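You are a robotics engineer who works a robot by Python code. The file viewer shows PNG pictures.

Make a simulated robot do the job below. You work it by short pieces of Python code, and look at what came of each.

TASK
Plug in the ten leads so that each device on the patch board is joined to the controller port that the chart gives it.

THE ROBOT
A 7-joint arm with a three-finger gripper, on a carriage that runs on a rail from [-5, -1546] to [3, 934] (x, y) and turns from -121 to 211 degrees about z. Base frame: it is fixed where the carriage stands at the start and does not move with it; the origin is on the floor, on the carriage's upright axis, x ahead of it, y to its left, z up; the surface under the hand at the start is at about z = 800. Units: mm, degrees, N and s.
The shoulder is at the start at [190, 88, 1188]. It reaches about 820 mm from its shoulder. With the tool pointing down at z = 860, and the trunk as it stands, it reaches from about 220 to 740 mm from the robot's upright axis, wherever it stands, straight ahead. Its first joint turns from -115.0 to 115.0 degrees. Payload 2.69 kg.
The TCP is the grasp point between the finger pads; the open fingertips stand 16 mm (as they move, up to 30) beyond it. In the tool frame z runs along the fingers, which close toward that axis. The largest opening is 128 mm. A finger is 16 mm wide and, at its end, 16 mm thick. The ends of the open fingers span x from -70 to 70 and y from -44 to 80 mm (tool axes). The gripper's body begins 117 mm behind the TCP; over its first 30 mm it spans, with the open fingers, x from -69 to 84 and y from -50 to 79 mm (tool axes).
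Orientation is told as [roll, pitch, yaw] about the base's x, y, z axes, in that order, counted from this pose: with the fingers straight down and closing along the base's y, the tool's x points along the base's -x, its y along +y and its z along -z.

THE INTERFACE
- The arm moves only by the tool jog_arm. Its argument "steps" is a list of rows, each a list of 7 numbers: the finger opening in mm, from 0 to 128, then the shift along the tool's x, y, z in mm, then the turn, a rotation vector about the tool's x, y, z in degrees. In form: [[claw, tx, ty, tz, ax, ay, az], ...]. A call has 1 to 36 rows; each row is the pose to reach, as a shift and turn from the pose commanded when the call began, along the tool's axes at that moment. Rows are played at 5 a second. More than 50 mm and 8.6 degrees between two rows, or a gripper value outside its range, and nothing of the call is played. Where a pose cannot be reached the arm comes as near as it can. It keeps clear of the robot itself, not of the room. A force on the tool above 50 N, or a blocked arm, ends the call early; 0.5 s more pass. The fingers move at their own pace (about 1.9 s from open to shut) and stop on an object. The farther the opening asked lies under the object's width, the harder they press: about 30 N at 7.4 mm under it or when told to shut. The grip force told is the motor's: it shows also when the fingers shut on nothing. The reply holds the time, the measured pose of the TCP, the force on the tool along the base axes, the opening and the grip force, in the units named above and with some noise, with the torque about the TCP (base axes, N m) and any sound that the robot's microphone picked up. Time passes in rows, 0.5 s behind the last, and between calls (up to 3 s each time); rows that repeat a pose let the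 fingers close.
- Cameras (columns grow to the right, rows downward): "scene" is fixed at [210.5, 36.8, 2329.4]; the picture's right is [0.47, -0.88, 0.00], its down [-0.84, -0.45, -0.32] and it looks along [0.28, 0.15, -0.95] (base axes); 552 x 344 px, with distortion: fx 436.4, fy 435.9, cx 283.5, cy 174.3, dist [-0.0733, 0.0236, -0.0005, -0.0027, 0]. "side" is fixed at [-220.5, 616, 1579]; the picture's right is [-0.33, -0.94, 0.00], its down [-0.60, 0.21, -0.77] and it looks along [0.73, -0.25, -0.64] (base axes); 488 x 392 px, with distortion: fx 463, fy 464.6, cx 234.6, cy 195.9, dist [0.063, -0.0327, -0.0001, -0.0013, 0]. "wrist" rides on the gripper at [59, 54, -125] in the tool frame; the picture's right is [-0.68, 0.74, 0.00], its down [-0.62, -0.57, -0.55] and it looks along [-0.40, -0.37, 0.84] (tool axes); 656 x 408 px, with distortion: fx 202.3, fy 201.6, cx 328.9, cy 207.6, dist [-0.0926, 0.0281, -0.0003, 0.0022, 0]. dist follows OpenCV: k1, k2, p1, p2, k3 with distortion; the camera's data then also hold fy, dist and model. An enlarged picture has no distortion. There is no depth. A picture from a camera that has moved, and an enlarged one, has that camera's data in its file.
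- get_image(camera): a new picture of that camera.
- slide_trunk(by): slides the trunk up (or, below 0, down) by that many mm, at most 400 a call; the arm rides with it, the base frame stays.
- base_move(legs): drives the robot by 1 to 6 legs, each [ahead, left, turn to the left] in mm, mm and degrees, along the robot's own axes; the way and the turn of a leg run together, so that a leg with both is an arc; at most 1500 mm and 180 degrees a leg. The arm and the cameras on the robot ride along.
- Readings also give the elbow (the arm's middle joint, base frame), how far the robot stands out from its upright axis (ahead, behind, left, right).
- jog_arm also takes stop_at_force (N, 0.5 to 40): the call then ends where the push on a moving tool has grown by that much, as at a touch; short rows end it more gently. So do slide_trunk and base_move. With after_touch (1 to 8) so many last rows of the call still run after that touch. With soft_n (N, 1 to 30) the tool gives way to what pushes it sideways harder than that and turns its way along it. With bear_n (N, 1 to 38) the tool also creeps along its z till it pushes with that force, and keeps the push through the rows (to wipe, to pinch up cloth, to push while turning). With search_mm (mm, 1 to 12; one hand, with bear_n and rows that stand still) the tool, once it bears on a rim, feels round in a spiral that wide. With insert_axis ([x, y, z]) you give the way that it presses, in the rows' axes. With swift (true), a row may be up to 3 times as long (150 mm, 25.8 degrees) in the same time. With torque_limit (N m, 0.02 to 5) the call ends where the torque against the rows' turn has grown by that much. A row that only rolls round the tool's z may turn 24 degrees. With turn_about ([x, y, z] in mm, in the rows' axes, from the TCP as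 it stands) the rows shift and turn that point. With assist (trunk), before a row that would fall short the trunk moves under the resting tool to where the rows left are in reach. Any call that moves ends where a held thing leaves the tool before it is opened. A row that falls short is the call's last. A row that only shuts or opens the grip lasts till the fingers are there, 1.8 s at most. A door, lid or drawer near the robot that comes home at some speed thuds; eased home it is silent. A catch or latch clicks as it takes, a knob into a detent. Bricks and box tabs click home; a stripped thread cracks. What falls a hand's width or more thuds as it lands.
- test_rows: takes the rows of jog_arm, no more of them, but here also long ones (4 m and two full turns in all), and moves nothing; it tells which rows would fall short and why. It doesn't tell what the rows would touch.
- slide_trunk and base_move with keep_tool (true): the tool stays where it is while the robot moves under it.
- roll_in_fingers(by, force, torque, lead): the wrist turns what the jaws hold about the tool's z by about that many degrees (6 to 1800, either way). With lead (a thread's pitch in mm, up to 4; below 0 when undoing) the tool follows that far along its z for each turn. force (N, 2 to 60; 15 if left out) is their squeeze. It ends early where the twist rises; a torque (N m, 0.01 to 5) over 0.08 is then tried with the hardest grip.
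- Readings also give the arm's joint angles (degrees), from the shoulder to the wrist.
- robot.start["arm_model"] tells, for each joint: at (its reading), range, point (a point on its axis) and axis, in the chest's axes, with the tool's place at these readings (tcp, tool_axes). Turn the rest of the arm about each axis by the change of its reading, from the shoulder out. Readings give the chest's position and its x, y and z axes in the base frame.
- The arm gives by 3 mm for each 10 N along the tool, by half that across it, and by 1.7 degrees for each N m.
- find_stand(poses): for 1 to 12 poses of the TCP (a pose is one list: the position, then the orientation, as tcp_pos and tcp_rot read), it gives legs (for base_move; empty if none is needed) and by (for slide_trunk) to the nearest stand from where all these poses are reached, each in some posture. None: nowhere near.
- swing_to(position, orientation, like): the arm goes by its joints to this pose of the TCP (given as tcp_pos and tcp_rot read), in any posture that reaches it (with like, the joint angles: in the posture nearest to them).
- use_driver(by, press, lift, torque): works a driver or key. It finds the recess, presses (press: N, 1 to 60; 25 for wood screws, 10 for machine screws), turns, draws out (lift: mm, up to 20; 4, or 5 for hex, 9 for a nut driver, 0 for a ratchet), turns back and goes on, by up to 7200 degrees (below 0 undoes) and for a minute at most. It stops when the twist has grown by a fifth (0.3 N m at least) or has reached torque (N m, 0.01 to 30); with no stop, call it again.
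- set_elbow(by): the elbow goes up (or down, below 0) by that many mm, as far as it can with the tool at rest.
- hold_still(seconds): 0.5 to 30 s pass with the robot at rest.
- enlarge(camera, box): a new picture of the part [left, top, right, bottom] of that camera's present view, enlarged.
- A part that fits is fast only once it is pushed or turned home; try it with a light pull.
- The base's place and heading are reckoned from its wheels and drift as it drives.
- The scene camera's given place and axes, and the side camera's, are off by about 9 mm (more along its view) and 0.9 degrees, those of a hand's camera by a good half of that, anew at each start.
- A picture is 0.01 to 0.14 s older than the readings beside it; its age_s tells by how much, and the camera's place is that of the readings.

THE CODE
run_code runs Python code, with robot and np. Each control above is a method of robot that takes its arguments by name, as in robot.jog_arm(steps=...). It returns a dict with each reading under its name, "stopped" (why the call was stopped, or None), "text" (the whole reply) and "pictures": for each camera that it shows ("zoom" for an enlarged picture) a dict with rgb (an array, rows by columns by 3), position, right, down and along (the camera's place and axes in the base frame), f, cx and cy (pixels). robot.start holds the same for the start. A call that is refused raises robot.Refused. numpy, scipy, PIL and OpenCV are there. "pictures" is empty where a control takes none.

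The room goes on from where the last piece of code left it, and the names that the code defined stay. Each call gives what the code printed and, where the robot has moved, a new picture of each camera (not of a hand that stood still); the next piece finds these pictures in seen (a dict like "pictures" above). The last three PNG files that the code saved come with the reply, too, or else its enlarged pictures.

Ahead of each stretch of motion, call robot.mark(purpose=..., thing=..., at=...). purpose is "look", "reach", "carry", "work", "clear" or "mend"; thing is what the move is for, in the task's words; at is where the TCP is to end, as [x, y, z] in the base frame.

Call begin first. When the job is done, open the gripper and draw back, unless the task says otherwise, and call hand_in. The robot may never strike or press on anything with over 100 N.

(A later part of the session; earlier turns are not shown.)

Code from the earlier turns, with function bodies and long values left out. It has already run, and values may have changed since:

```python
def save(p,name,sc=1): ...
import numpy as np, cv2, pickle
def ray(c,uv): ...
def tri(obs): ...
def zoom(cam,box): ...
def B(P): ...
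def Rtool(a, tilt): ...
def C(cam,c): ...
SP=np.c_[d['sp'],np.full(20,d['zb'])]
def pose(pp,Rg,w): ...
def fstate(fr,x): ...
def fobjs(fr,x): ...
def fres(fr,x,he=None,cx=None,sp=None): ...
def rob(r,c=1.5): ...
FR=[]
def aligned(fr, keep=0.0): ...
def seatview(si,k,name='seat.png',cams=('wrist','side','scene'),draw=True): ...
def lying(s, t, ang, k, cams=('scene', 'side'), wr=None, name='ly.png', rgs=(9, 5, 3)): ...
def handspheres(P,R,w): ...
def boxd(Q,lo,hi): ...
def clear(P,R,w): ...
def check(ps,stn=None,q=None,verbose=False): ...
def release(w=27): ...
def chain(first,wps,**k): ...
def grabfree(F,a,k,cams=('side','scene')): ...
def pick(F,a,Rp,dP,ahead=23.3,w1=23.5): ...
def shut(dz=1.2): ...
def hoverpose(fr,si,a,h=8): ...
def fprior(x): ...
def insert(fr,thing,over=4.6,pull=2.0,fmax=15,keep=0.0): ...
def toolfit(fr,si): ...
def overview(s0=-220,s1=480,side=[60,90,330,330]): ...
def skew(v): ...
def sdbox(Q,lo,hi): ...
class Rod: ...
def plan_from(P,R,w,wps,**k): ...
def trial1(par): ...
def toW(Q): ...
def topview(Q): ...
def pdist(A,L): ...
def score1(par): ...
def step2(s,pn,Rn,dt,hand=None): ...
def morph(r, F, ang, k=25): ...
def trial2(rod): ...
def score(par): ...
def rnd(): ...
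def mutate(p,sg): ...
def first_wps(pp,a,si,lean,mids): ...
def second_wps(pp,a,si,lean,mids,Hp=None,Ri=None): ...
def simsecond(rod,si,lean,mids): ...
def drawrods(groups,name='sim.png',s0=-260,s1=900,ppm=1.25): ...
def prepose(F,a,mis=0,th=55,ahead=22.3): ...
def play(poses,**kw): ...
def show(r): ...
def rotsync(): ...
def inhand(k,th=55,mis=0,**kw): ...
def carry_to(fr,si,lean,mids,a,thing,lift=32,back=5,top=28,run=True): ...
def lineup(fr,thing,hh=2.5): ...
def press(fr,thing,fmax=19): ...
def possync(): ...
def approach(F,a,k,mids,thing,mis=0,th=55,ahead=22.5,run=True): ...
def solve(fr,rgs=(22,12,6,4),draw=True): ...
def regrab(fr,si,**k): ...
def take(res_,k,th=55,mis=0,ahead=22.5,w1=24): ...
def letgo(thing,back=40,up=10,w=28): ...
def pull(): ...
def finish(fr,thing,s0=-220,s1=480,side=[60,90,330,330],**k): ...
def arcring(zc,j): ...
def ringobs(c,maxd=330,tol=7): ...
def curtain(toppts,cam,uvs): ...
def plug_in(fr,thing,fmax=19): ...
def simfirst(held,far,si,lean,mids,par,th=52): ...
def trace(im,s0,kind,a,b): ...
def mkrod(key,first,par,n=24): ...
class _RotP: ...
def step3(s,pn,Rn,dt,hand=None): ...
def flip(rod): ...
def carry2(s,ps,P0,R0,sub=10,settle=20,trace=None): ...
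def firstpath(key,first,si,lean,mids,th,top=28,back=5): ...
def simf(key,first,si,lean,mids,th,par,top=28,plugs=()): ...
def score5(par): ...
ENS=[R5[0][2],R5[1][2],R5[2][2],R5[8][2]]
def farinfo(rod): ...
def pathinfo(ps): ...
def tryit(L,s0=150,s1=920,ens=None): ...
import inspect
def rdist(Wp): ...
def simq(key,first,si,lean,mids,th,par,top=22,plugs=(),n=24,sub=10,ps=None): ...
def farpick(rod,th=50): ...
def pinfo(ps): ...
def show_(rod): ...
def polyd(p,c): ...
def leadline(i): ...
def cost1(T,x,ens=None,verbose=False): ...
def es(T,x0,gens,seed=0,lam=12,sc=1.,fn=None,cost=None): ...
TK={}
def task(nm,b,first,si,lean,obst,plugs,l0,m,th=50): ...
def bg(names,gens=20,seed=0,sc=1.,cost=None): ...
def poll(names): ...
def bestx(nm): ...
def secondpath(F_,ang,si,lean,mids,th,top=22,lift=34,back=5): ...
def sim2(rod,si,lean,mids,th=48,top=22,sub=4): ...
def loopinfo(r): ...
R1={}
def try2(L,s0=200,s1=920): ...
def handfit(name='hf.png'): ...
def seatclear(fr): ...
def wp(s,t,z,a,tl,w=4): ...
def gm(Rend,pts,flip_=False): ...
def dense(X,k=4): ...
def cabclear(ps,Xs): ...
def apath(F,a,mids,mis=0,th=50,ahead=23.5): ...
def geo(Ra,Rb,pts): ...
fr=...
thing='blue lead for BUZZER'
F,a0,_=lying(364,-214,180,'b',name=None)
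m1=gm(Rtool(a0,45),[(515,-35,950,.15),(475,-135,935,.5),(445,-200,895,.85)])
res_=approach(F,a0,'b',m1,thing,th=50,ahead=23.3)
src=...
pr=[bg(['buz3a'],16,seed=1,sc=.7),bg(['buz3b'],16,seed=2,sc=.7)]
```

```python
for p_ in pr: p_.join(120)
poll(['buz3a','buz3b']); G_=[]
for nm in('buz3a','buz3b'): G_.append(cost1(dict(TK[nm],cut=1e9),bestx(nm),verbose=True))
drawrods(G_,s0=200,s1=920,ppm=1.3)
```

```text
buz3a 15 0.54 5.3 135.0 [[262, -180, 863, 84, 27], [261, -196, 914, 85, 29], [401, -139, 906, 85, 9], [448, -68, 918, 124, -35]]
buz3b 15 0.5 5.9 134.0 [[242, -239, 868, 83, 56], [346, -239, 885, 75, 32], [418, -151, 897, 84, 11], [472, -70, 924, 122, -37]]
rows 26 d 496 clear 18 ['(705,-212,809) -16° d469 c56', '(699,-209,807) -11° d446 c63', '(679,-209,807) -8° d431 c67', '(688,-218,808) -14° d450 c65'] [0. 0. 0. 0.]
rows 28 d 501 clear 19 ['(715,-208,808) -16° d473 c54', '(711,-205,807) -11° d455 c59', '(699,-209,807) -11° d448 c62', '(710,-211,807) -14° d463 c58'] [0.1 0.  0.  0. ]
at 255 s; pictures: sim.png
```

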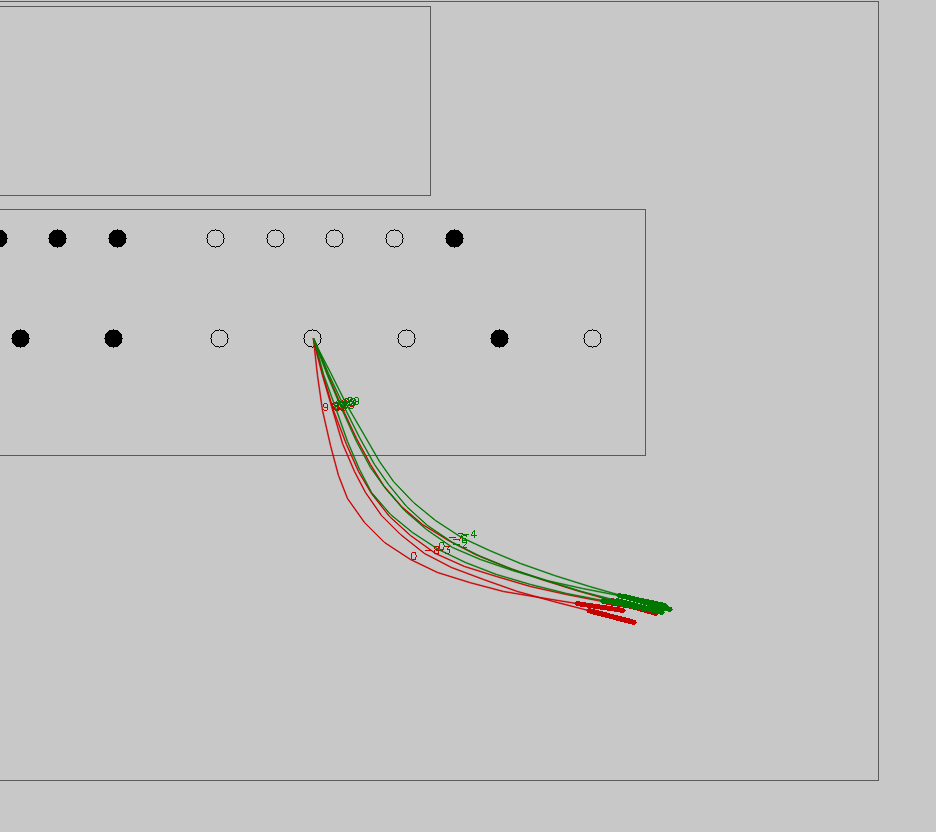

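```python
for si,lean in((6,135),(6,146),(5,146),(5,150),(5,252)):
    P,R,_=pose(SP[si]+[0,0,24],Rtool(lean,-40),16); H,rad=handspheres(P,R,16); print(si,lean,B(H[-4:]).round(0).tolist(),{k:round(v) for k,v in clear(P,R,16).items()},rdist(P-280*R[:,2]).round(0))
zs=C('side',zoom('side',[90,60,270,205])); save(zs,'zs.png',2)
zc=C('scene',zoom('scene',[190,60,320,141])); save(zc,'zc.png',2)
```

```text
6 135 [[290.0, 16.0, 970.0], [351.0, -26.0, 1056.0], [289.0, -73.0, 1057.0], [257.0, -89.0, 1099.0]] {'table': 48, 'board': 4, 'dev': 6, 'chart': 94, 'plugs': 65} [492.]
6 146 [[289.0, -13.0, 970.0], [357.0, -43.0, 1056.0], [305.0, -101.0, 1057.0], [277.0, -122.0, 1099.0]] {'table': 48, 'board': 4, 'dev': 3, 'chart': 96, 'plugs': 65} [458.]
5 146 [[218.0, -13.0, 970.0], [286.0, -43.0, 1056.0], [234.0, -101.0, 1057.0], [205.0, -122.0, 1099.0]] {'table': 48, 'board': 4, 'dev': 3, 'chart': 96, 'plugs': 37} [464.]
5 150 [[219.0, -23.0, 970.0], [289.0, -49.0, 1056.0], [241.0, -110.0, 1057.0], [214.0, -133.0, 1099.0]] {'table': 48, 'board': 4, 'dev': 1, 'chart': 96, 'plugs': 39} [452.]
5 252 [[422.0, -142.0, 970.0], [433.0, -68.0, 1056.0], [503.0, -102.0, 1057.0], [531.0, -123.0, 1099.0]] {'table': 48, 'board': 4, 'dev': 3, 'chart': 96, 'plugs': 63} [502.]
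at 255 s; pictures: zs.png, zc.png
```

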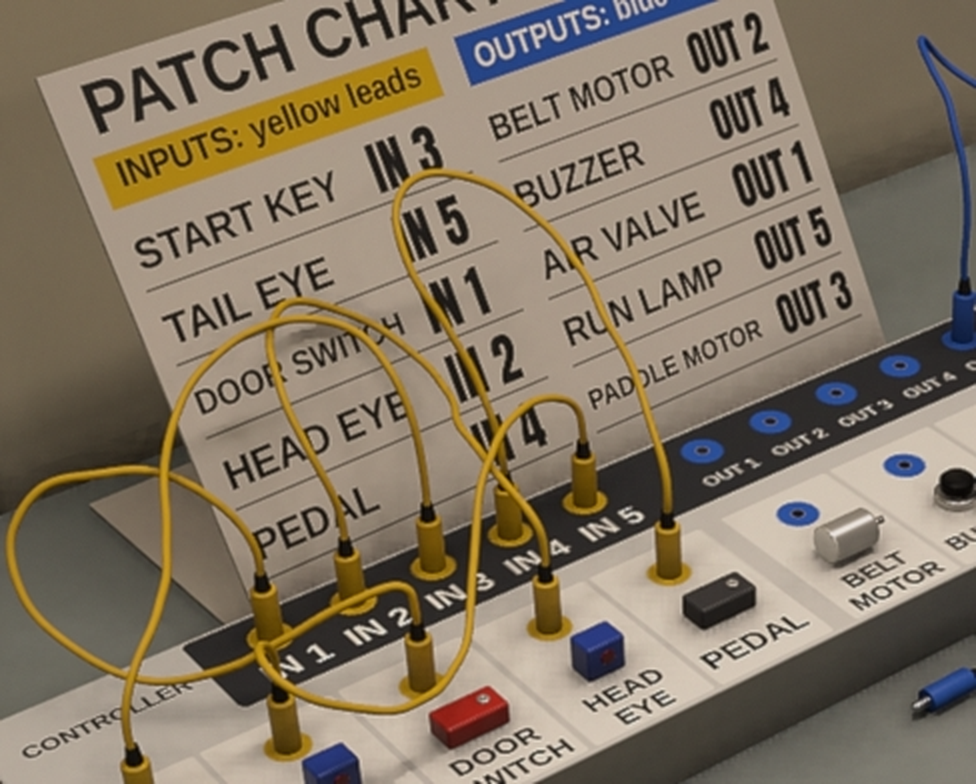

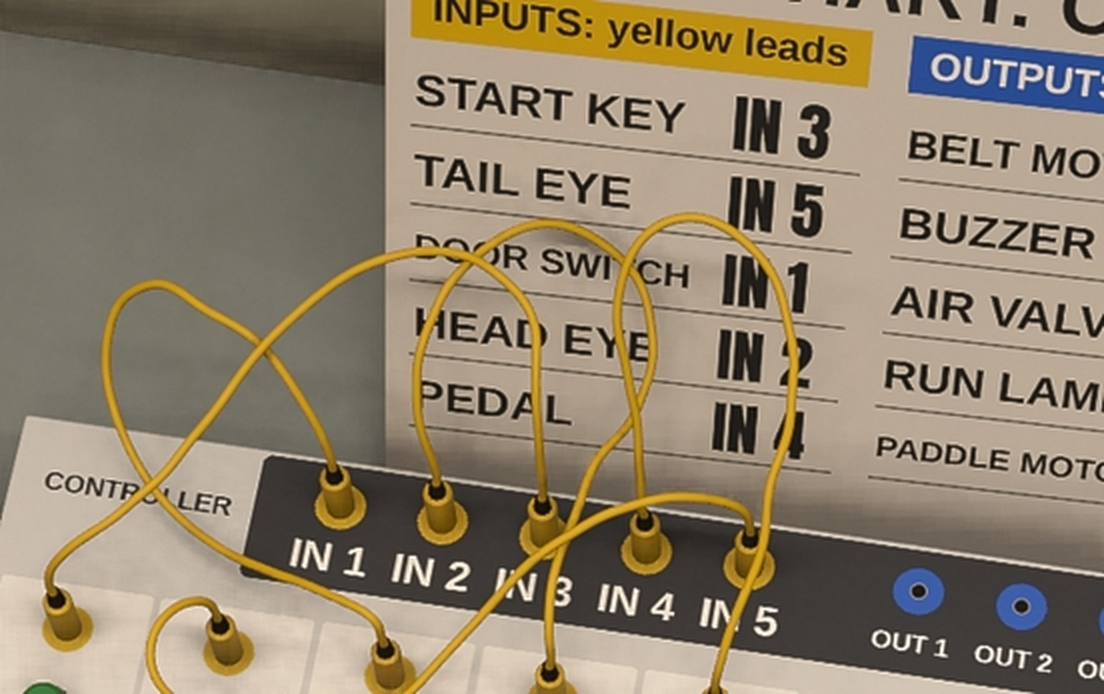

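```python
def tri2(ca,pa,cb,pb,sc=2):
    pa=np.array(pa,float)/sc; pb=np.array(pb,float)/sc; u=np.linspace(0,len(pb)-1,300); T_=np.c_[np.interp(u,np.arange(len(pb)),pb[:,0]),np.interp(u,np.arange(len(pb)),pb[:,1])]
    d1=np.array([ray(cb,t)[0] for t in T_]); out=[]; i0=0
    for k,uv in enumerate(pa):
        d2=ray(ca,uv)[0]; n=np.cross(d1,d2); dist=np.abs(n@(ca['position']-cb['position']))/np.linalg.norm(n,axis=1)
        i=(dist+np.abs(np.arange(300)/299-k/(len(pa)-1))*12).argmin(); out.append(np.r_[B(tri([(ca,uv),(cb,T_[i])]))[0],dist[i]])
    return np.array(out)
Yp=tri2(zs,[(667,520),(660,450),(640,390),(600,300),(560,240),(500,192),(440,172)],zc,[(715,692),(735,620),(765,540),(783,450),(795,360),(780,270),(735,225),(690,215)])
Yh=tri2(zs,[(545,570),(535,515),(500,470),(458,420),(440,370),(380,325),(300,300)],zc,[(548,670),(555,580),(590,475),(635,415),(652,330),(625,255),(555,223)])
Yt=tri2(zs,[(583,450),(575,410),(545,398),(505,430),(482,500),(470,600),(455,665),(420,705)],zc,[(750,540),(735,505),(680,495),(600,520),(520,580),(420,690)])
print(Yp.round(0),Yh.round(0),Yt.round(0),sep='\n')
for si,lean in((6,135),(6,140),(6,146),(5,146),(5,150)):
    print(si,lean,[cabclear([pose(SP[si]+[0,0,z],Rtool(lean,-40),16) for z in(24,41,63)],[Y_[:,:3]]) for Y_ in(Yp,Yh,Yt[:5])])
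mm=[(285,-190,860,88,33),(255,-190,898,84,28),(395,-140,908,85,9),(446,-68,918,126,-35)]
for lean in(135,140,144):
    G_=cost1(dict(TK['buz3a'],cut=1e9),np.r_[lean,np.ravel(mm)],verbose=True)
```

```text
[[ 287.    1.  875.    1.]
 [ 291.   10.  909.    0.]
 [ 297.   34.  929.    0.]
 [ 303.   73.  959.    0.]
 [ 303.  105.  978.    0.]
 [ 292.  139.  994.    0.]
 [ 266.  151. 1008.    0.]]
[[215.   0. 878.   0.]
 [216.   7. 906.   0.]
 [217.  36. 916.   0.]
 [227.  87. 914.   0.]
 [237. 118. 923.   0.]
 [228. 158. 934.   0.]
 [192. 169. 956.   0.]]
[[290.  75. 877.   0.]
 [286.  74. 903.   0.]
 [266.  70. 919.   0.]
 [230.  51. 925.   0.]
 [234.  84. 866.   0.]
 [175.   3. 878.   0.]
 [161.  -1. 849.   0.]
 [167.  49. 789.   0.]]
6 135 [[20, 33, 51], [69, 80, 96], [52, 64, 82]]
6 140 [[27, 41, 58], [71, 82, 98], [61, 71, 87]]
6 146 [[37, 50, 68], [75, 86, 103], [72, 82, 96]]
5 146 [[27, 34, 39], [43, 59, 80], [55, 66, 81]]
5 150 [[29, 36, 40], [47, 63, 83], [63, 73, 82]]
rows 25 d 494 clear 18 ['(701,-217,809) -17° d468 c58', '(701,-213,807) -13° d451 c63', '(688,-212,807) -11° d441 c65', '(693,-221,808) -17° d459 c63'] [0.1 0.  0.  0.4]
rows 25 d 484 clear 17 ['(705,-216,809) -19° d477 c55', '(703,-213,807) -14° d456 c62', '(691,-212,807) -12° d447 c63', '(695,-221,808) -18° d464 c62'] [0.9 0.  0.  0.6]
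rows 26 d 479 clear 16 ['(700,-216,809) -17° d468 c58', '(699,-213,807) -13° d451 c63', '(687,-212,807) -12° d444 c64', '(692,-222,808) -17° d460 c63'] [0.  0.  0.  0.5]
at 255 s; pictures: none, as the robot has not moved
```

```python
mm=[(283,-187,860,88,33),(250,-187,898,84,28),(395,-140,908,85,9),(446,-68,918,126,-35)]; MM={'buz3':(137,mm)}
a0=res_[1]; fr=take(res_,'b',th=50,ahead=23.3)
if fr:
    fr1=fr; fr=carry_to(fr,6,137,mm,a0,thing,top=22)
    if fr: seatclear(fr)
```

```text
t 256.8 stop stopped in row 7: the force on the tool changed by as much as was aske P [590.1, 150.8, 832.5] F [-0.9, 0.0, 0.9] w 24.5 g 0.0 q [1.3, 15.7, 67.9, 69.6, 9.7, 96.2, 34.4] chest [-0.5, 83.3, 1084.7] []
touch at pinch z 808.9, plug axis 806.6
t 257.8 stop - P [589.9, 149.3, 830.6] F [0.4, 0.3, 0.0] w 16.9 g 30.2 q [1.4, 15.6, 68.1, 69.3, 9.7, 96.3, 34.4] chest [-0.5, 83.3, 1084.8] []
    err [-0.84 -1.46 -0.73] [ 0.07 -0.18 -0.45]
tool-given [ 0.12  2.43  1.37 -0.17 -0.22  0.23] | in hand: side 0.3 up -1.4 ahead 22.9 pitch 4.4 yaw 0.0 dw -1.5 | rings 0 False med res 0.34 [[73, 28], [10, 13], [14, 0]]
22 rows; ik err 0.1 q end [-27.   7.  60.  58. -62.  60. 103.] min [-30.   7.  29.  57. -62.  56.  35.] max [  1.  31.  66. 107.  29.  97. 105.] max step 14.0 {'table': (14, 0), 'board': (25, 21), 'dev': (14, 21), 'chart': (107, 21), 'plugs': (82, 21)}
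   seated: {'table': 48, 'board': 3, 'dev': 6, 'chart': 94, 'plugs': 65}
t 262.6 stop - P [785.5, 198.7, 902.1] F [-0.3, 0.1, -0.1] w 16.9 g 29.9 q [-27.6, 8.2, 58.7, 61.3, -62.9, 58.5, 105.1] chest [-0.4, 83.3, 1084.8] []
    err [-1.65 -4.56  0.91] [-0.07 -0.07  0.  ]
tool-given [-1.69  1.93  0.1   0.25 -0.2   0.06] | in hand: side -0.1 up -1.9 ahead 22.8 pitch 5.9 yaw 0.4 dw -1.8 | rings 7 True med res 0.39 [[64, 25], [15, 8], [11, 0]]
tip-socket [-2.72 -1.6   9.79] lean deg [-1.    1.07] | tool-cmd [-2.91 -2.24  1.18] [ 0.25 -0.37  0.13]
seated {'table': 45.8, 'board': 1.5, 'dev': 5.6, 'chart': 91.1, 'plugs': 60.4} reach [487.]
at 263 s; pictures: scene, wrist, side, fit.png
```

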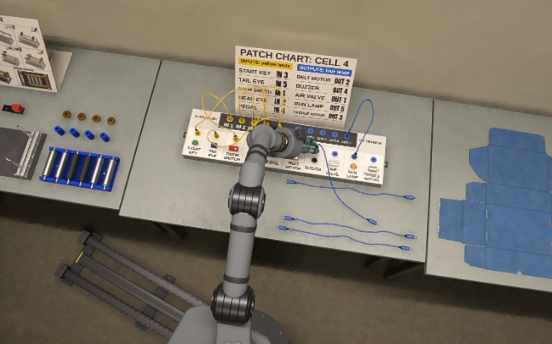

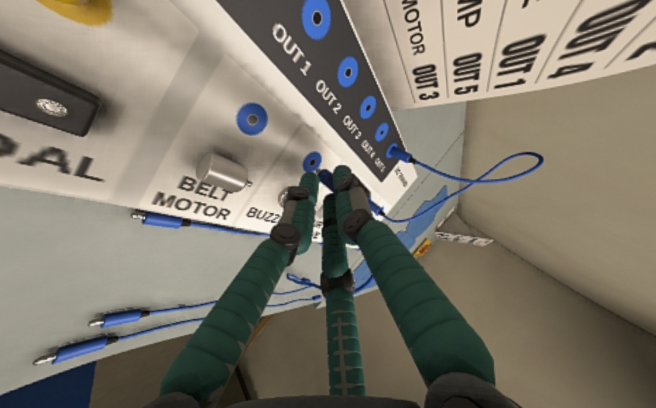

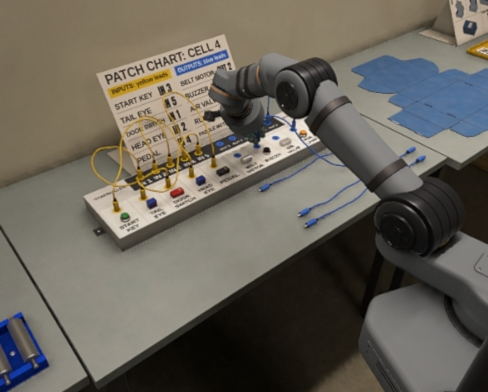

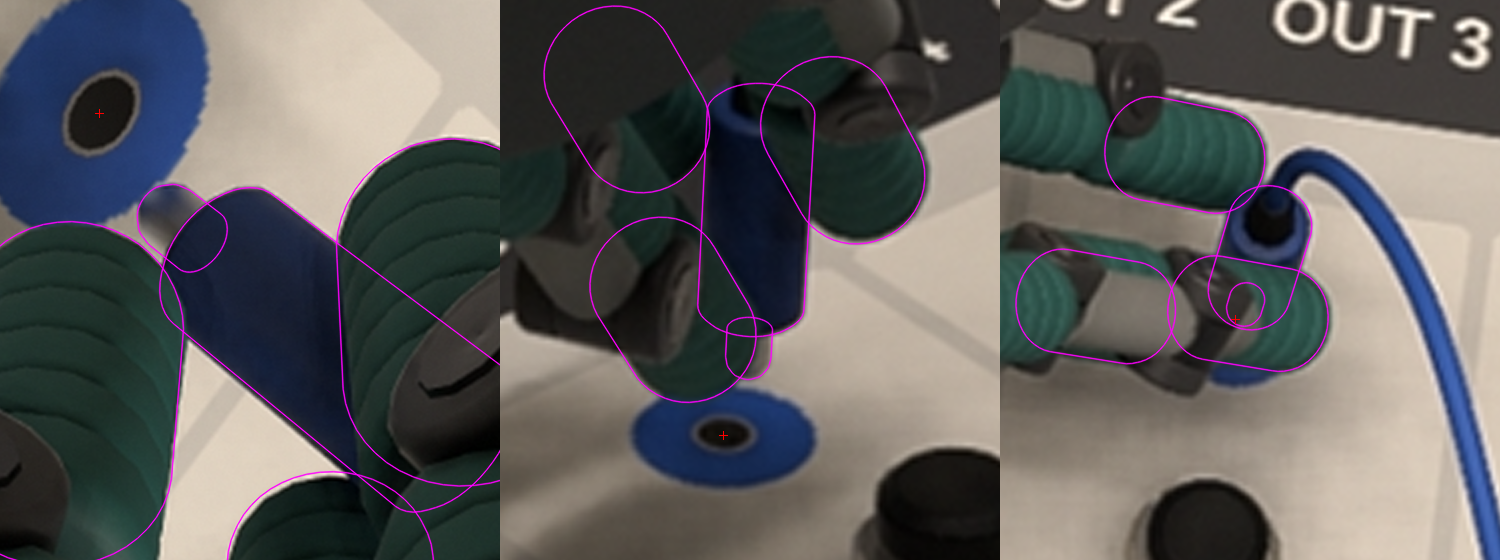

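```python
def tiproom(fr):
    P,R,F,p,_,_=fstate(fr,fr['x']); pts=np.vstack([o for k,o in fobjs(fr,fr['x']) if k=='g']); return float(((F-pts)@p).min())
print('finger above plug face: now',tiproom(fr),'earlier',[round(tiproom(f),1) for f in FR[-8:]])
if tiproom(fr)>0.3: f2,ok=finish(fr,thing,s0=250,s1=920,side=[150,40,420,260])
```

```text
finger above plug face: now 1.8242036326814552 earlier [2.5, 4.4, 5.0, 5.2, 2.9, 2.1, 4.2, 1.8]
t 263.5 stop - P [788.8, 202.3, 893.5] F [0.4, -0.3, 1.0] w 16.9 g 29.7 q [-28.3, 8.3, 60.6, 60.5, -65.6, 58.3, 108.1] chest [-0.3, 83.1, 1084.8] []
    err [-0.24 -3.44 -0.06] [-0.03 -0.17 -0.18]
tool-given [-1.78  2.96  0.34  0.14 -0.05  0.14] | in hand: side 0.2 up -1.4 ahead 22.6 pitch 5.7 yaw -0.1 dw -1.8 | rings 7 True med res 0.32 [[23, 15], [11, 4], [7, 0]]
tip-socket [0.72 1.89 2.39] lean deg [0.45 0.05] | tool-cmd [-1.9  -0.45  0.61] [ 0.13 -0.32  0.05]
not lined up
snap False held False
at 263 s; pictures: scene, wrist, side, fit.png
```

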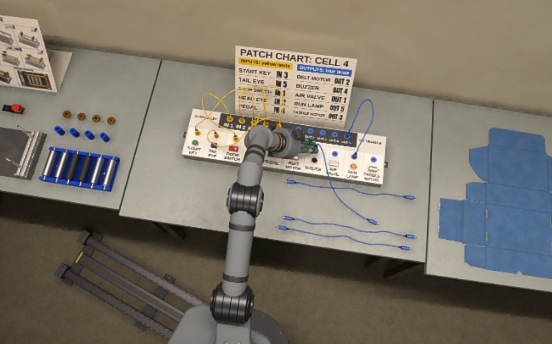

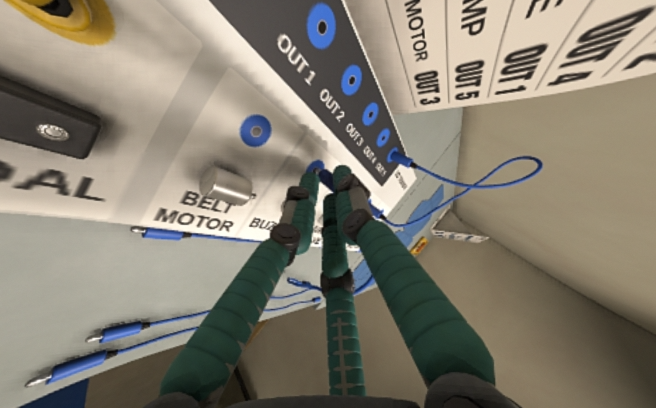

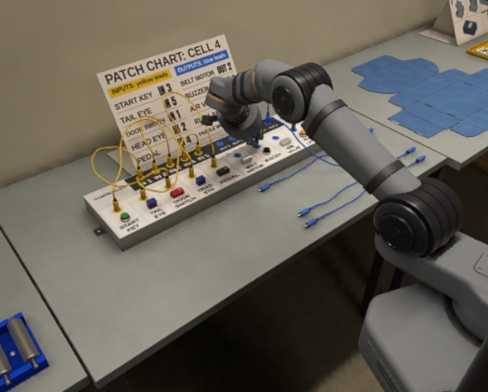

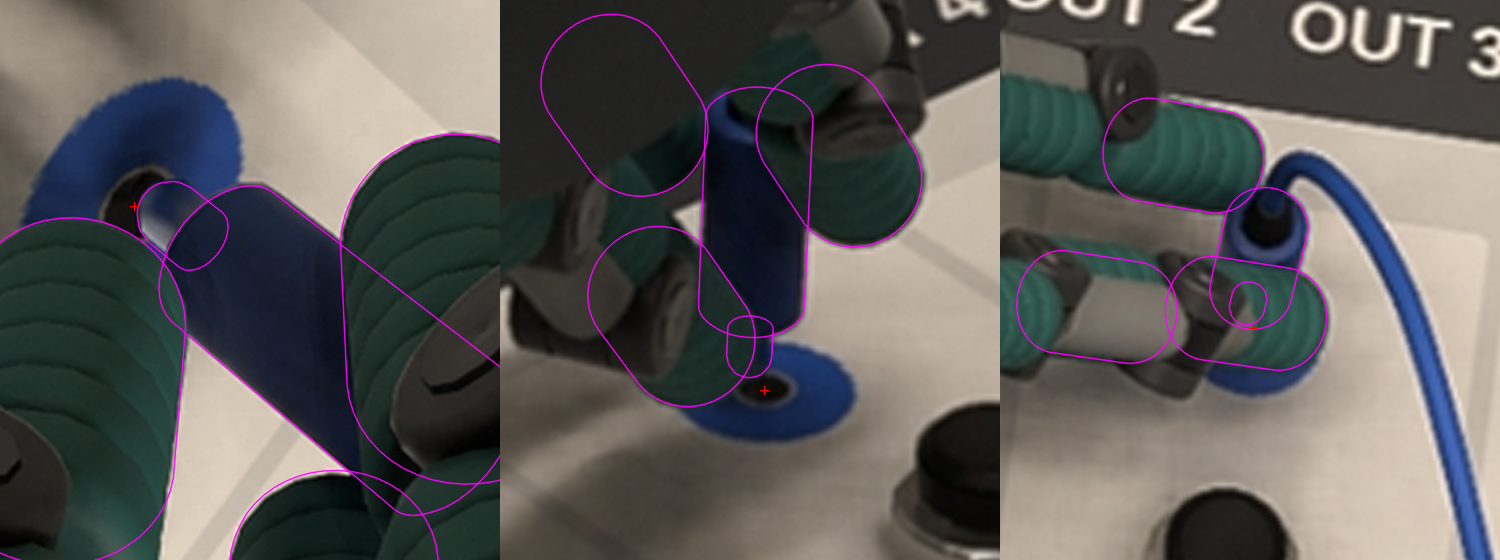

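```python
f2,ok=finish(f2,thing,s0=250,s1=920,side=[150,40,420,260])
```

```text
t 264.0 stop - P [787.9, 199.7, 893.9] F [0.2, 0.8, 0.2] w 16.9 g 30.1 q [-28.1, 8.1, 60.9, 59.9, -65.3, 58.9, 107.0] chest [-0.6, 83.3, 1084.8] []
    err [-0.79 -4.19  0.51] [-0.05 -0.22 -0.06]
tool-given [-1.48  2.74 -0.44  0.17 -0.04  0.14] | in hand: side 0.3 up -1.2 ahead 22.2 pitch 6.8 yaw 0.1 dw -1.9 | rings 7 True med res 0.46 [[23, 11], [15, 5], [7, 0]]
tip-socket [-0.3   0.31  2.24] lean deg [-0.91  0.55] | tool-cmd [-1.47 -0.45  0.37] [ 0.04 -0.37  0.13]
t 266.5 stop stopped in row 10: the force on the tool changed by as much as was ask P [788.2, 201.6, 881.7] F [-1.9, 0.0, 4.9] w 16.9 g 30.9 q [-28.8, 8.5, 62.7, 60.2, -68.1, 57.9, 111.3] chest [-1.0, 85.0, 1085.0] ['heard: snap']
    err [-0.05 -2.42 -0.11] [-0.52 -0.48 -0.47]
t 268.4 stop stopped in row 7: the force on the tool changed by as much as was aske P [788.2, 200.7, 882.7] F [-1.6, 0.9, -4.2] w 16.9 g 29.5 q [-28.3, 8.3, 62.1, 60.2, -66.3, 57.9, 109.3] chest [-0.0, 85.5, 1084.3] []
    err [-0.05 -3.32 -0.08] [ 0.15  0.38 -0.09]
6 rings; tool-cmd [-0.9  -0.48 -0.09] pinch over socket [ 0.34 -0.01 22.58] depth if not slipped 8.7
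snap True held True
t 270.0 stop - P [769.6, 220.4, 921.0] F [-0.5, 0.5, 0.1] w 27.7 g 0.0 q [-30.8, 8.3, 55.3, 65.4, -66.9, 60.7, 109.3] chest [-0.1, 85.4, 1084.2] []
    err [ 0.69 -1.81 -1.7 ] [ 0.06 -0.3  -0.23]
at 270 s; pictures: scene, wrist, side, a.png, top.png, side.png
```

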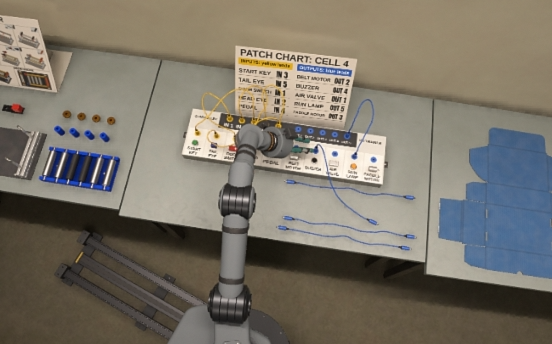

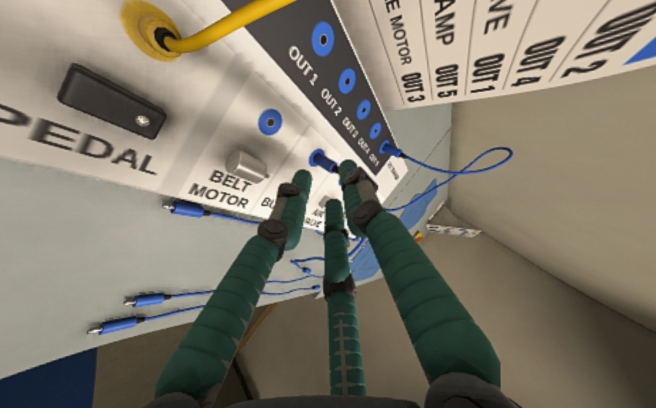

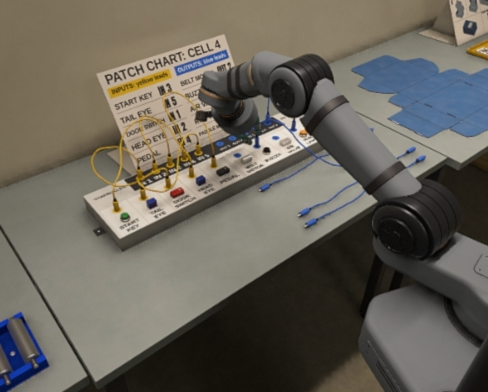

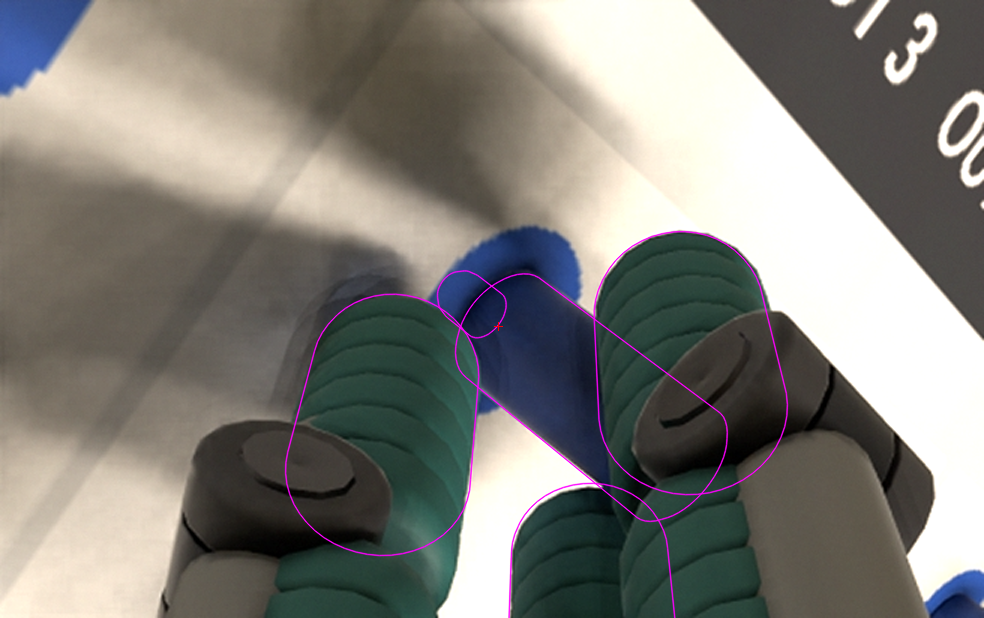

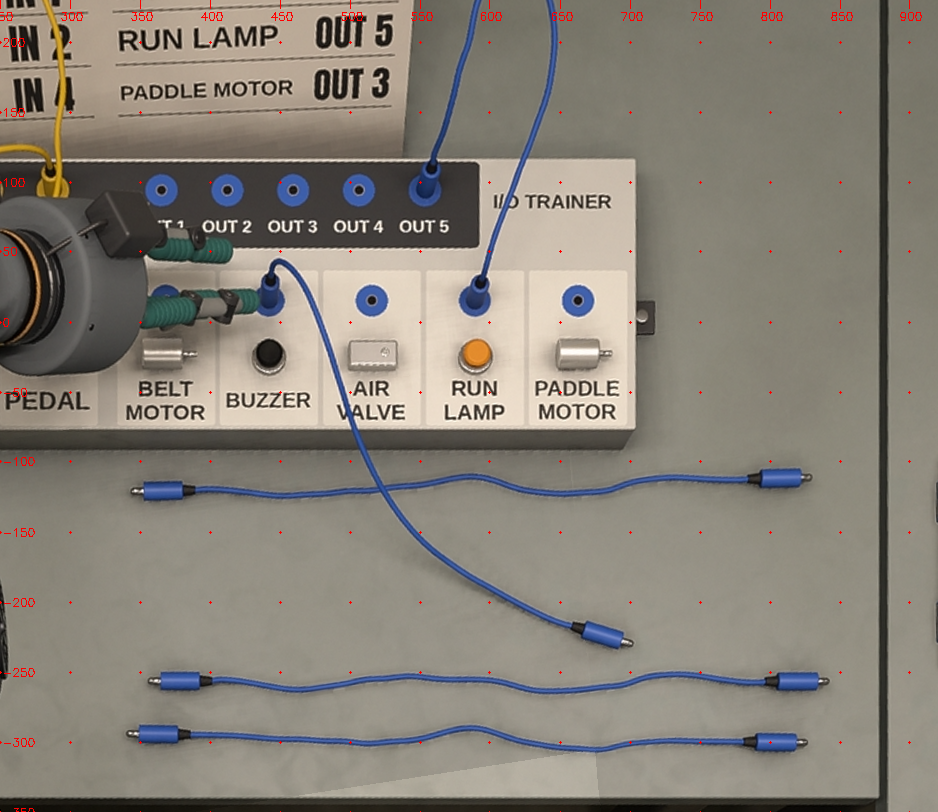

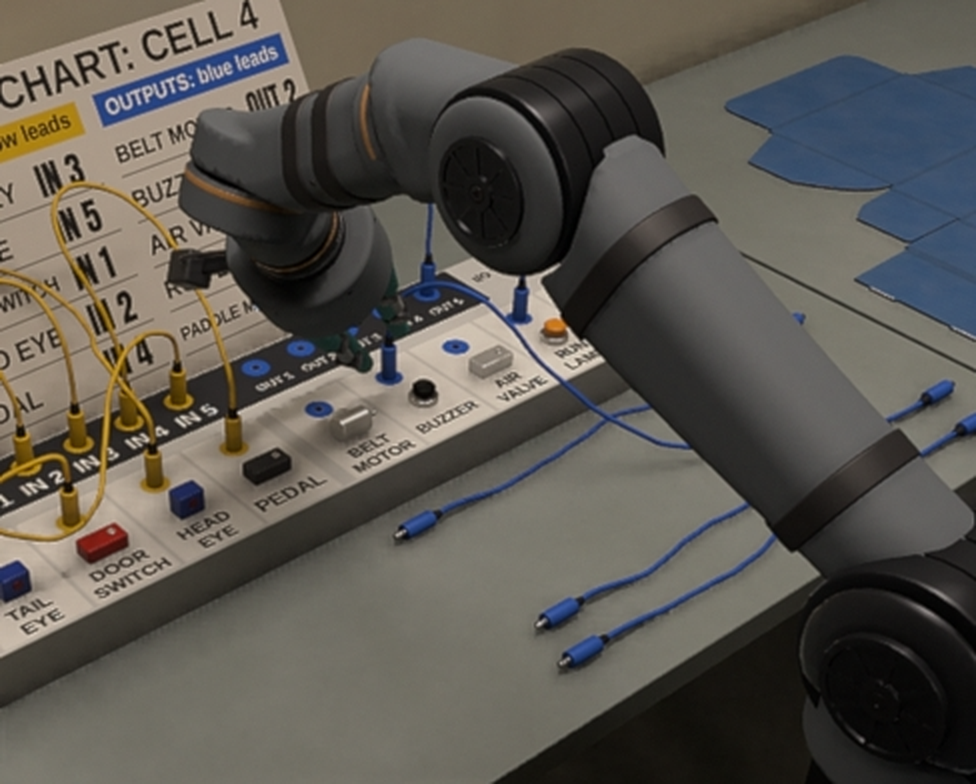

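```python
F,a0,_=lying(694,-227,-18,'b',cams=('scene',),name=None)
R1['buz3']=[simq(('b',3),'left',6,137,MM['buz3'][1],50,p,n=18,sub=4,plugs=[8,19]) for p in ENS]; print([show_(r) for r in R1['buz3']])
m1=gm(Rtool(a0,45),[(412,-65,945,.13),(480,-155,950,.42),(585,-195,910,.75)])
print(cabclear(apath(F,a0,m1,th=50),[r.nodes() for r in R1['buz3']]),cabclear(apath(F,a0,m1,th=50),[Yp[:,:3]]))
approach(F,a0,'b',m1,thing,th=50,ahead=23.7,run=False)
L=[]
for lean in(186,194,202):
    L.append(('buz3',18,lean,geo(Rtool(a0,47),Rtool(lean,-40),[(600,-200,895,.27),(530,-145,950,.63),(500,-35,965,.94)]),50,24))
G2=try2(L,s0=300,s1=700)
```

```text
plug front [ 693.61 -227.72  807.34] heading -17.3 az 271.9 pitch 1.4 [64]
['(704,-216,808) -18° d472 c57', '(697,-213,807) -12° d447 c64', '(685,-210,807) -9° d436 c66', '(679,-223,808) -15° d444 c69']
turn 147.0 about tool z -142.0
[14, 18, 24, 29, 30, 35, 38, 38, 41, 45, 49, 55, 59, 64, 67, 70, 71, 72, 71, 67, 60, 45, 23, 15] [71, 90, 102, 113, 126, 142, 161, 181, 199, 215, 228, 231, 230, 229, 228, 227, 226, 225, 223, 223, 221, 211, 192, 187]
24 rows; ik err 0.0 q end [ -6.   1.  62.  77. -80.  74. -38.] min [-30.   1.  31.  66. -80.  61. -45.] max [ -6.   8.  62.  91. -53.  76. 106.] max step 10.0 {'table': (22, 23), 'board': (42, 0), 'dev': (23, 0), 'chart': (126, 0), 'plugs': (38, 0)}
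   grasp ik 0.0 [ -5.   2.  66.  76. -81.  71. -36.] {'table': 2, 'board': 69, 'dev': 95, 'chart': 241, 'plugs': 132}
buz3 ['apex(436,128,160)', 'apex(448,151,133)', 'apex(448,86,188)', 'apex(466,169,92)'] [ 25. 482.  26.] seat {'board': 4, 'dev': 41, 'plugs': 20} 481
buz3 ['apex(436,124,163)', 'apex(446,146,141)', 'apex(449,84,189)', 'apex(460,169,93)'] [ 24. 486.  26.] seat {'board': 4, 'dev': 40, 'plugs': 19} 484
buz3 ['apex(435,120,166)', 'apex(445,140,149)', 'apex(449,82,190)', 'apex(456,169,95)'] [ 24. 494.  25.] seat {'board': 4, 'dev': 40, 'plugs': 17} 493
at 270 s; pictures: scene, wrist, side, sim.png
```

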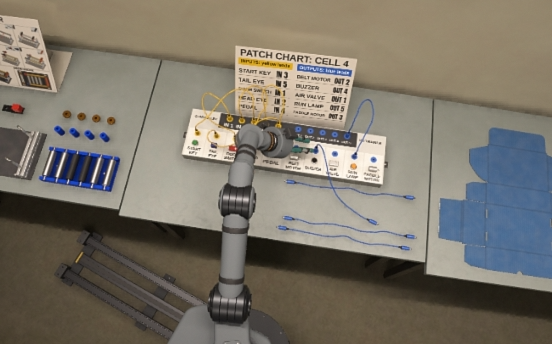

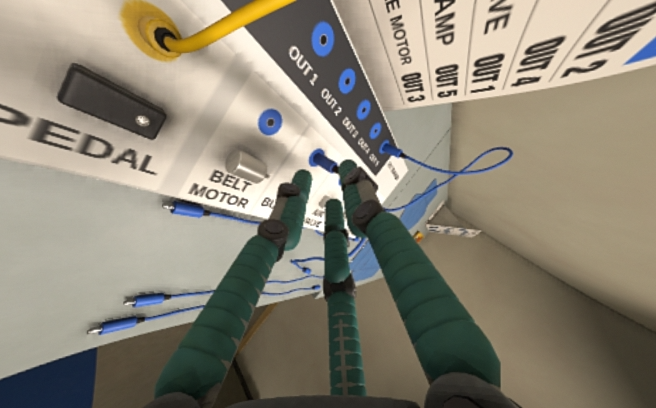

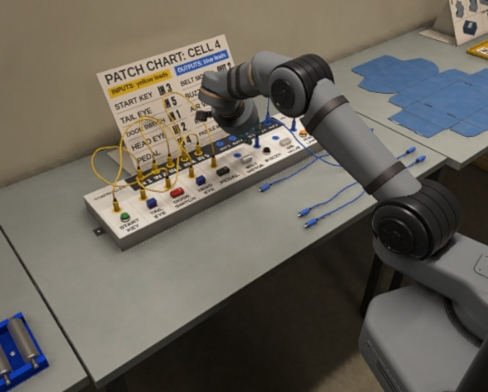

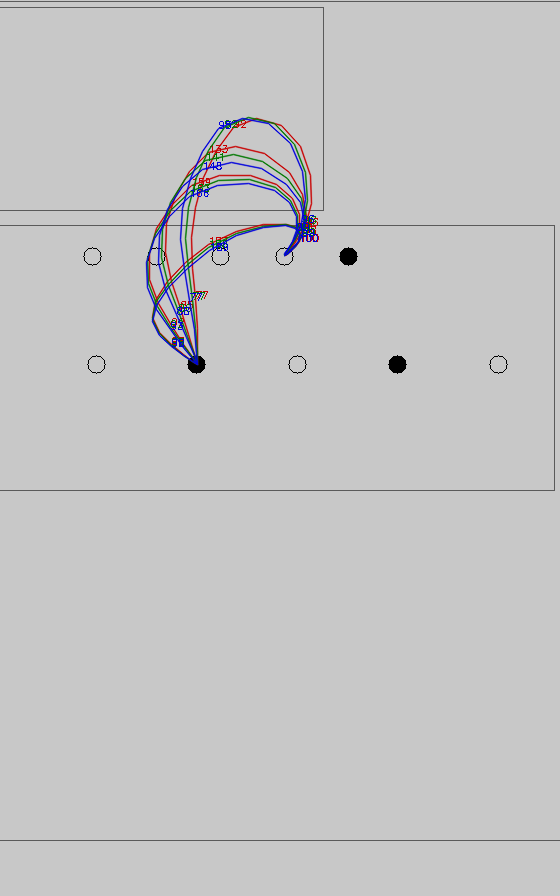

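```python
res_=approach(F,a0,'b',m1,thing,th=51,ahead=23.7)
```

```text
24 rows; ik err 0.0 q end [ -6.   1.  63.  76. -81.  75. -38.] min [-30.   1.  31.  66. -81.  61. -44.] max [ -6.   8.  63.  91. -53.  76. 106.] max step 10.0 {'table': (21, 23), 'board': (42, 0), 'dev': (23, 0), 'chart': (126, 0), 'plugs': (38, 0)}
   grasp ik 0.0 [ -5.   2.  66.  75. -82.  72. -35.] {'table': 2, 'board': 68, 'dev': 93, 'chart': 240, 'plugs': 132}
t 275.2 stop - P [669.5, -74.8, 855.1] F [-0.3, -0.4, -0.8] w 27.7 g 0.0 q [-6.0, 1.0, 62.7, 77.0, -81.3, 74.5, -37.0] chest [-0.2, 85.4, 1084.3] []
    err [-2.23 -0.18  2.47] [-0.02 -0.18 -0.12]
plug [ 693.5  -227.46  806.63] moved [ 0.21  0.19 -0.71] az 272.2 pitch 0.1 tool-cmd [-1.76  2.47  1.62] [-0.12 -0.14 -0.23] [60, 21, 31] [129, 51, 34]
at 275 s; pictures: scene, wrist, side, free.png
```

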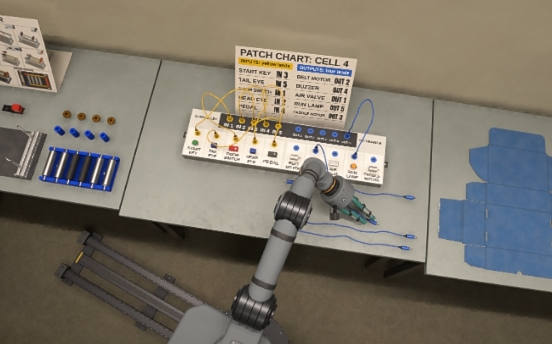

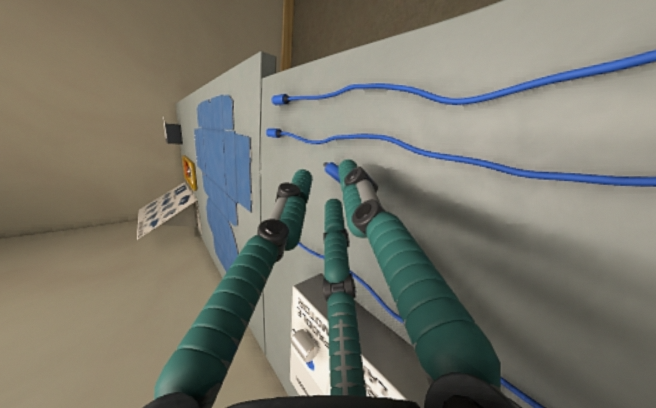

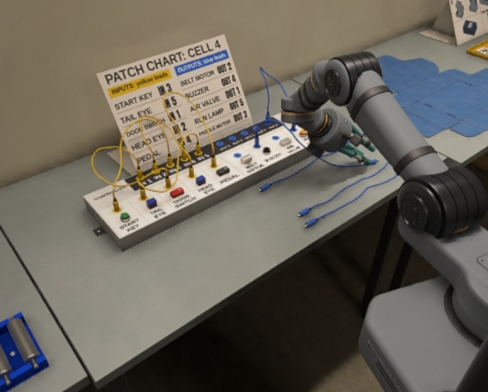

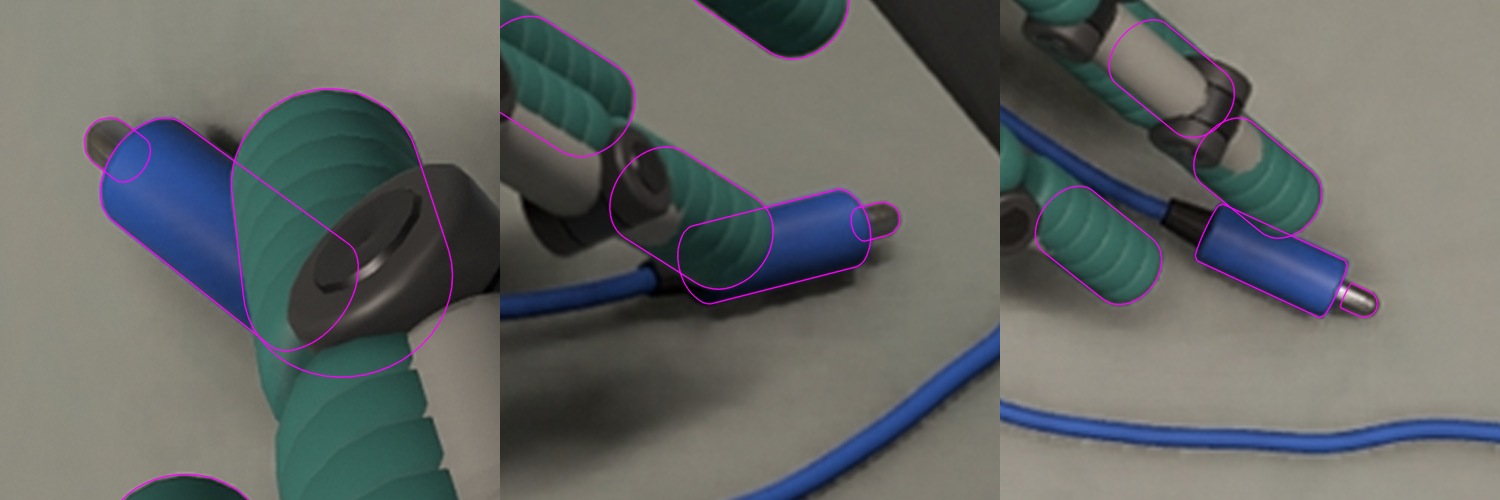

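```python
a0=res_[1]; fr=take(res_,'b',th=51,ahead=23.7)
if fr:
    fr1=fr; g1=geo(Rtool(a0,48),hoverpose(fr,18,189)[1],[(600,-198,895,.27),(530,-145,948,.63),(498,-35,962,.94)])
    fr=carry_to(fr,18,189,g1,a0,thing,top=24)
    if fr: seatclear(fr); print(tiproom(fr))
```

```text
t 277.8 stop stopped in row 9: the force on the tool changed by as much as was aske P [671.8, -92.8, 833.3] F [-0.3, -0.5, 0.4] w 24.7 g 0.1 q [-4.6, 1.4, 66.2, 75.3, -82.4, 72.2, -35.0] chest [-0.4, 85.5, 1084.2] []
touch at pinch z 809.3, plug axis 806.6
t 278.8 stop - P [672.1, -93.5, 831.6] F [0.0, -0.1, 2.7] w 16.7 g 30.2 q [-4.6, 1.4, 66.4, 75.1, -82.5, 72.2, -34.9] chest [-0.4, 85.5, 1084.3] []
    err [-0.19 -5.08  0.1 ] [-0.02 -0.18 -0.12]
tool-given [ 0.35  3.36 -0.38  0.03  0.3   0.01] | in hand: side -0.1 up -1.2 ahead 22.5 pitch 3.4 yaw 0.7 dw -1.5 | rings 0 False med res 0.21 [[57, 27], [20, 17], [13, 0]]
22 rows; ik err 0.1 q end [-7.  7. 60. 58.  6. 28.  5.] min [ -7.   2.  28.  58. -81.  28. -42.] max [-4.  8. 64. 92.  6. 72.  5.] max step 12.0 {'table': (15, 0), 'board': (25, 21), 'dev': (59, 21), 'chart': (50, 21), 'plugs': (26, 21)}
   seated: {'table': 48, 'board': 3, 'dev': 40, 'chart': 39, 'plugs': 20}
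t 283.5 stop - P [875.7, 142.6, 898.0] F [0.1, 0.3, 0.1] w 16.7 g 30.2 q [-6.7, 5.6, 59.9, 58.9, 6.2, 27.1, 5.6] chest [-0.2, 85.5, 1084.3] []
    err [ 1.38 -5.36 -3.26] [-0.17 -0.12 -0.33]
tool-given [-2.06  2.62 -0.21  0.15  0.14  0.04] | in hand: side -0.0 up -1.6 ahead 22.9 pitch 3.8 yaw 2.3 dw -1.6 | rings 6 True med res 0.65 [[39, 0], [10, 0], [0, 0]]
tip-socket [-0.08 -2.45  5.08] lean deg [-0.06 -1.57] | tool-cmd [-0.44 -1.53 -3.12] [ 0.03 -0.06 -0.22]
seated {'table': 51.1, 'board': 6.8, 'dev': 42.8, 'chart': 40.8, 'plugs': 20.9} reach [487.]
2.8110384119679894
at 284 s; pictures: scene, wrist, side, fit.png
```

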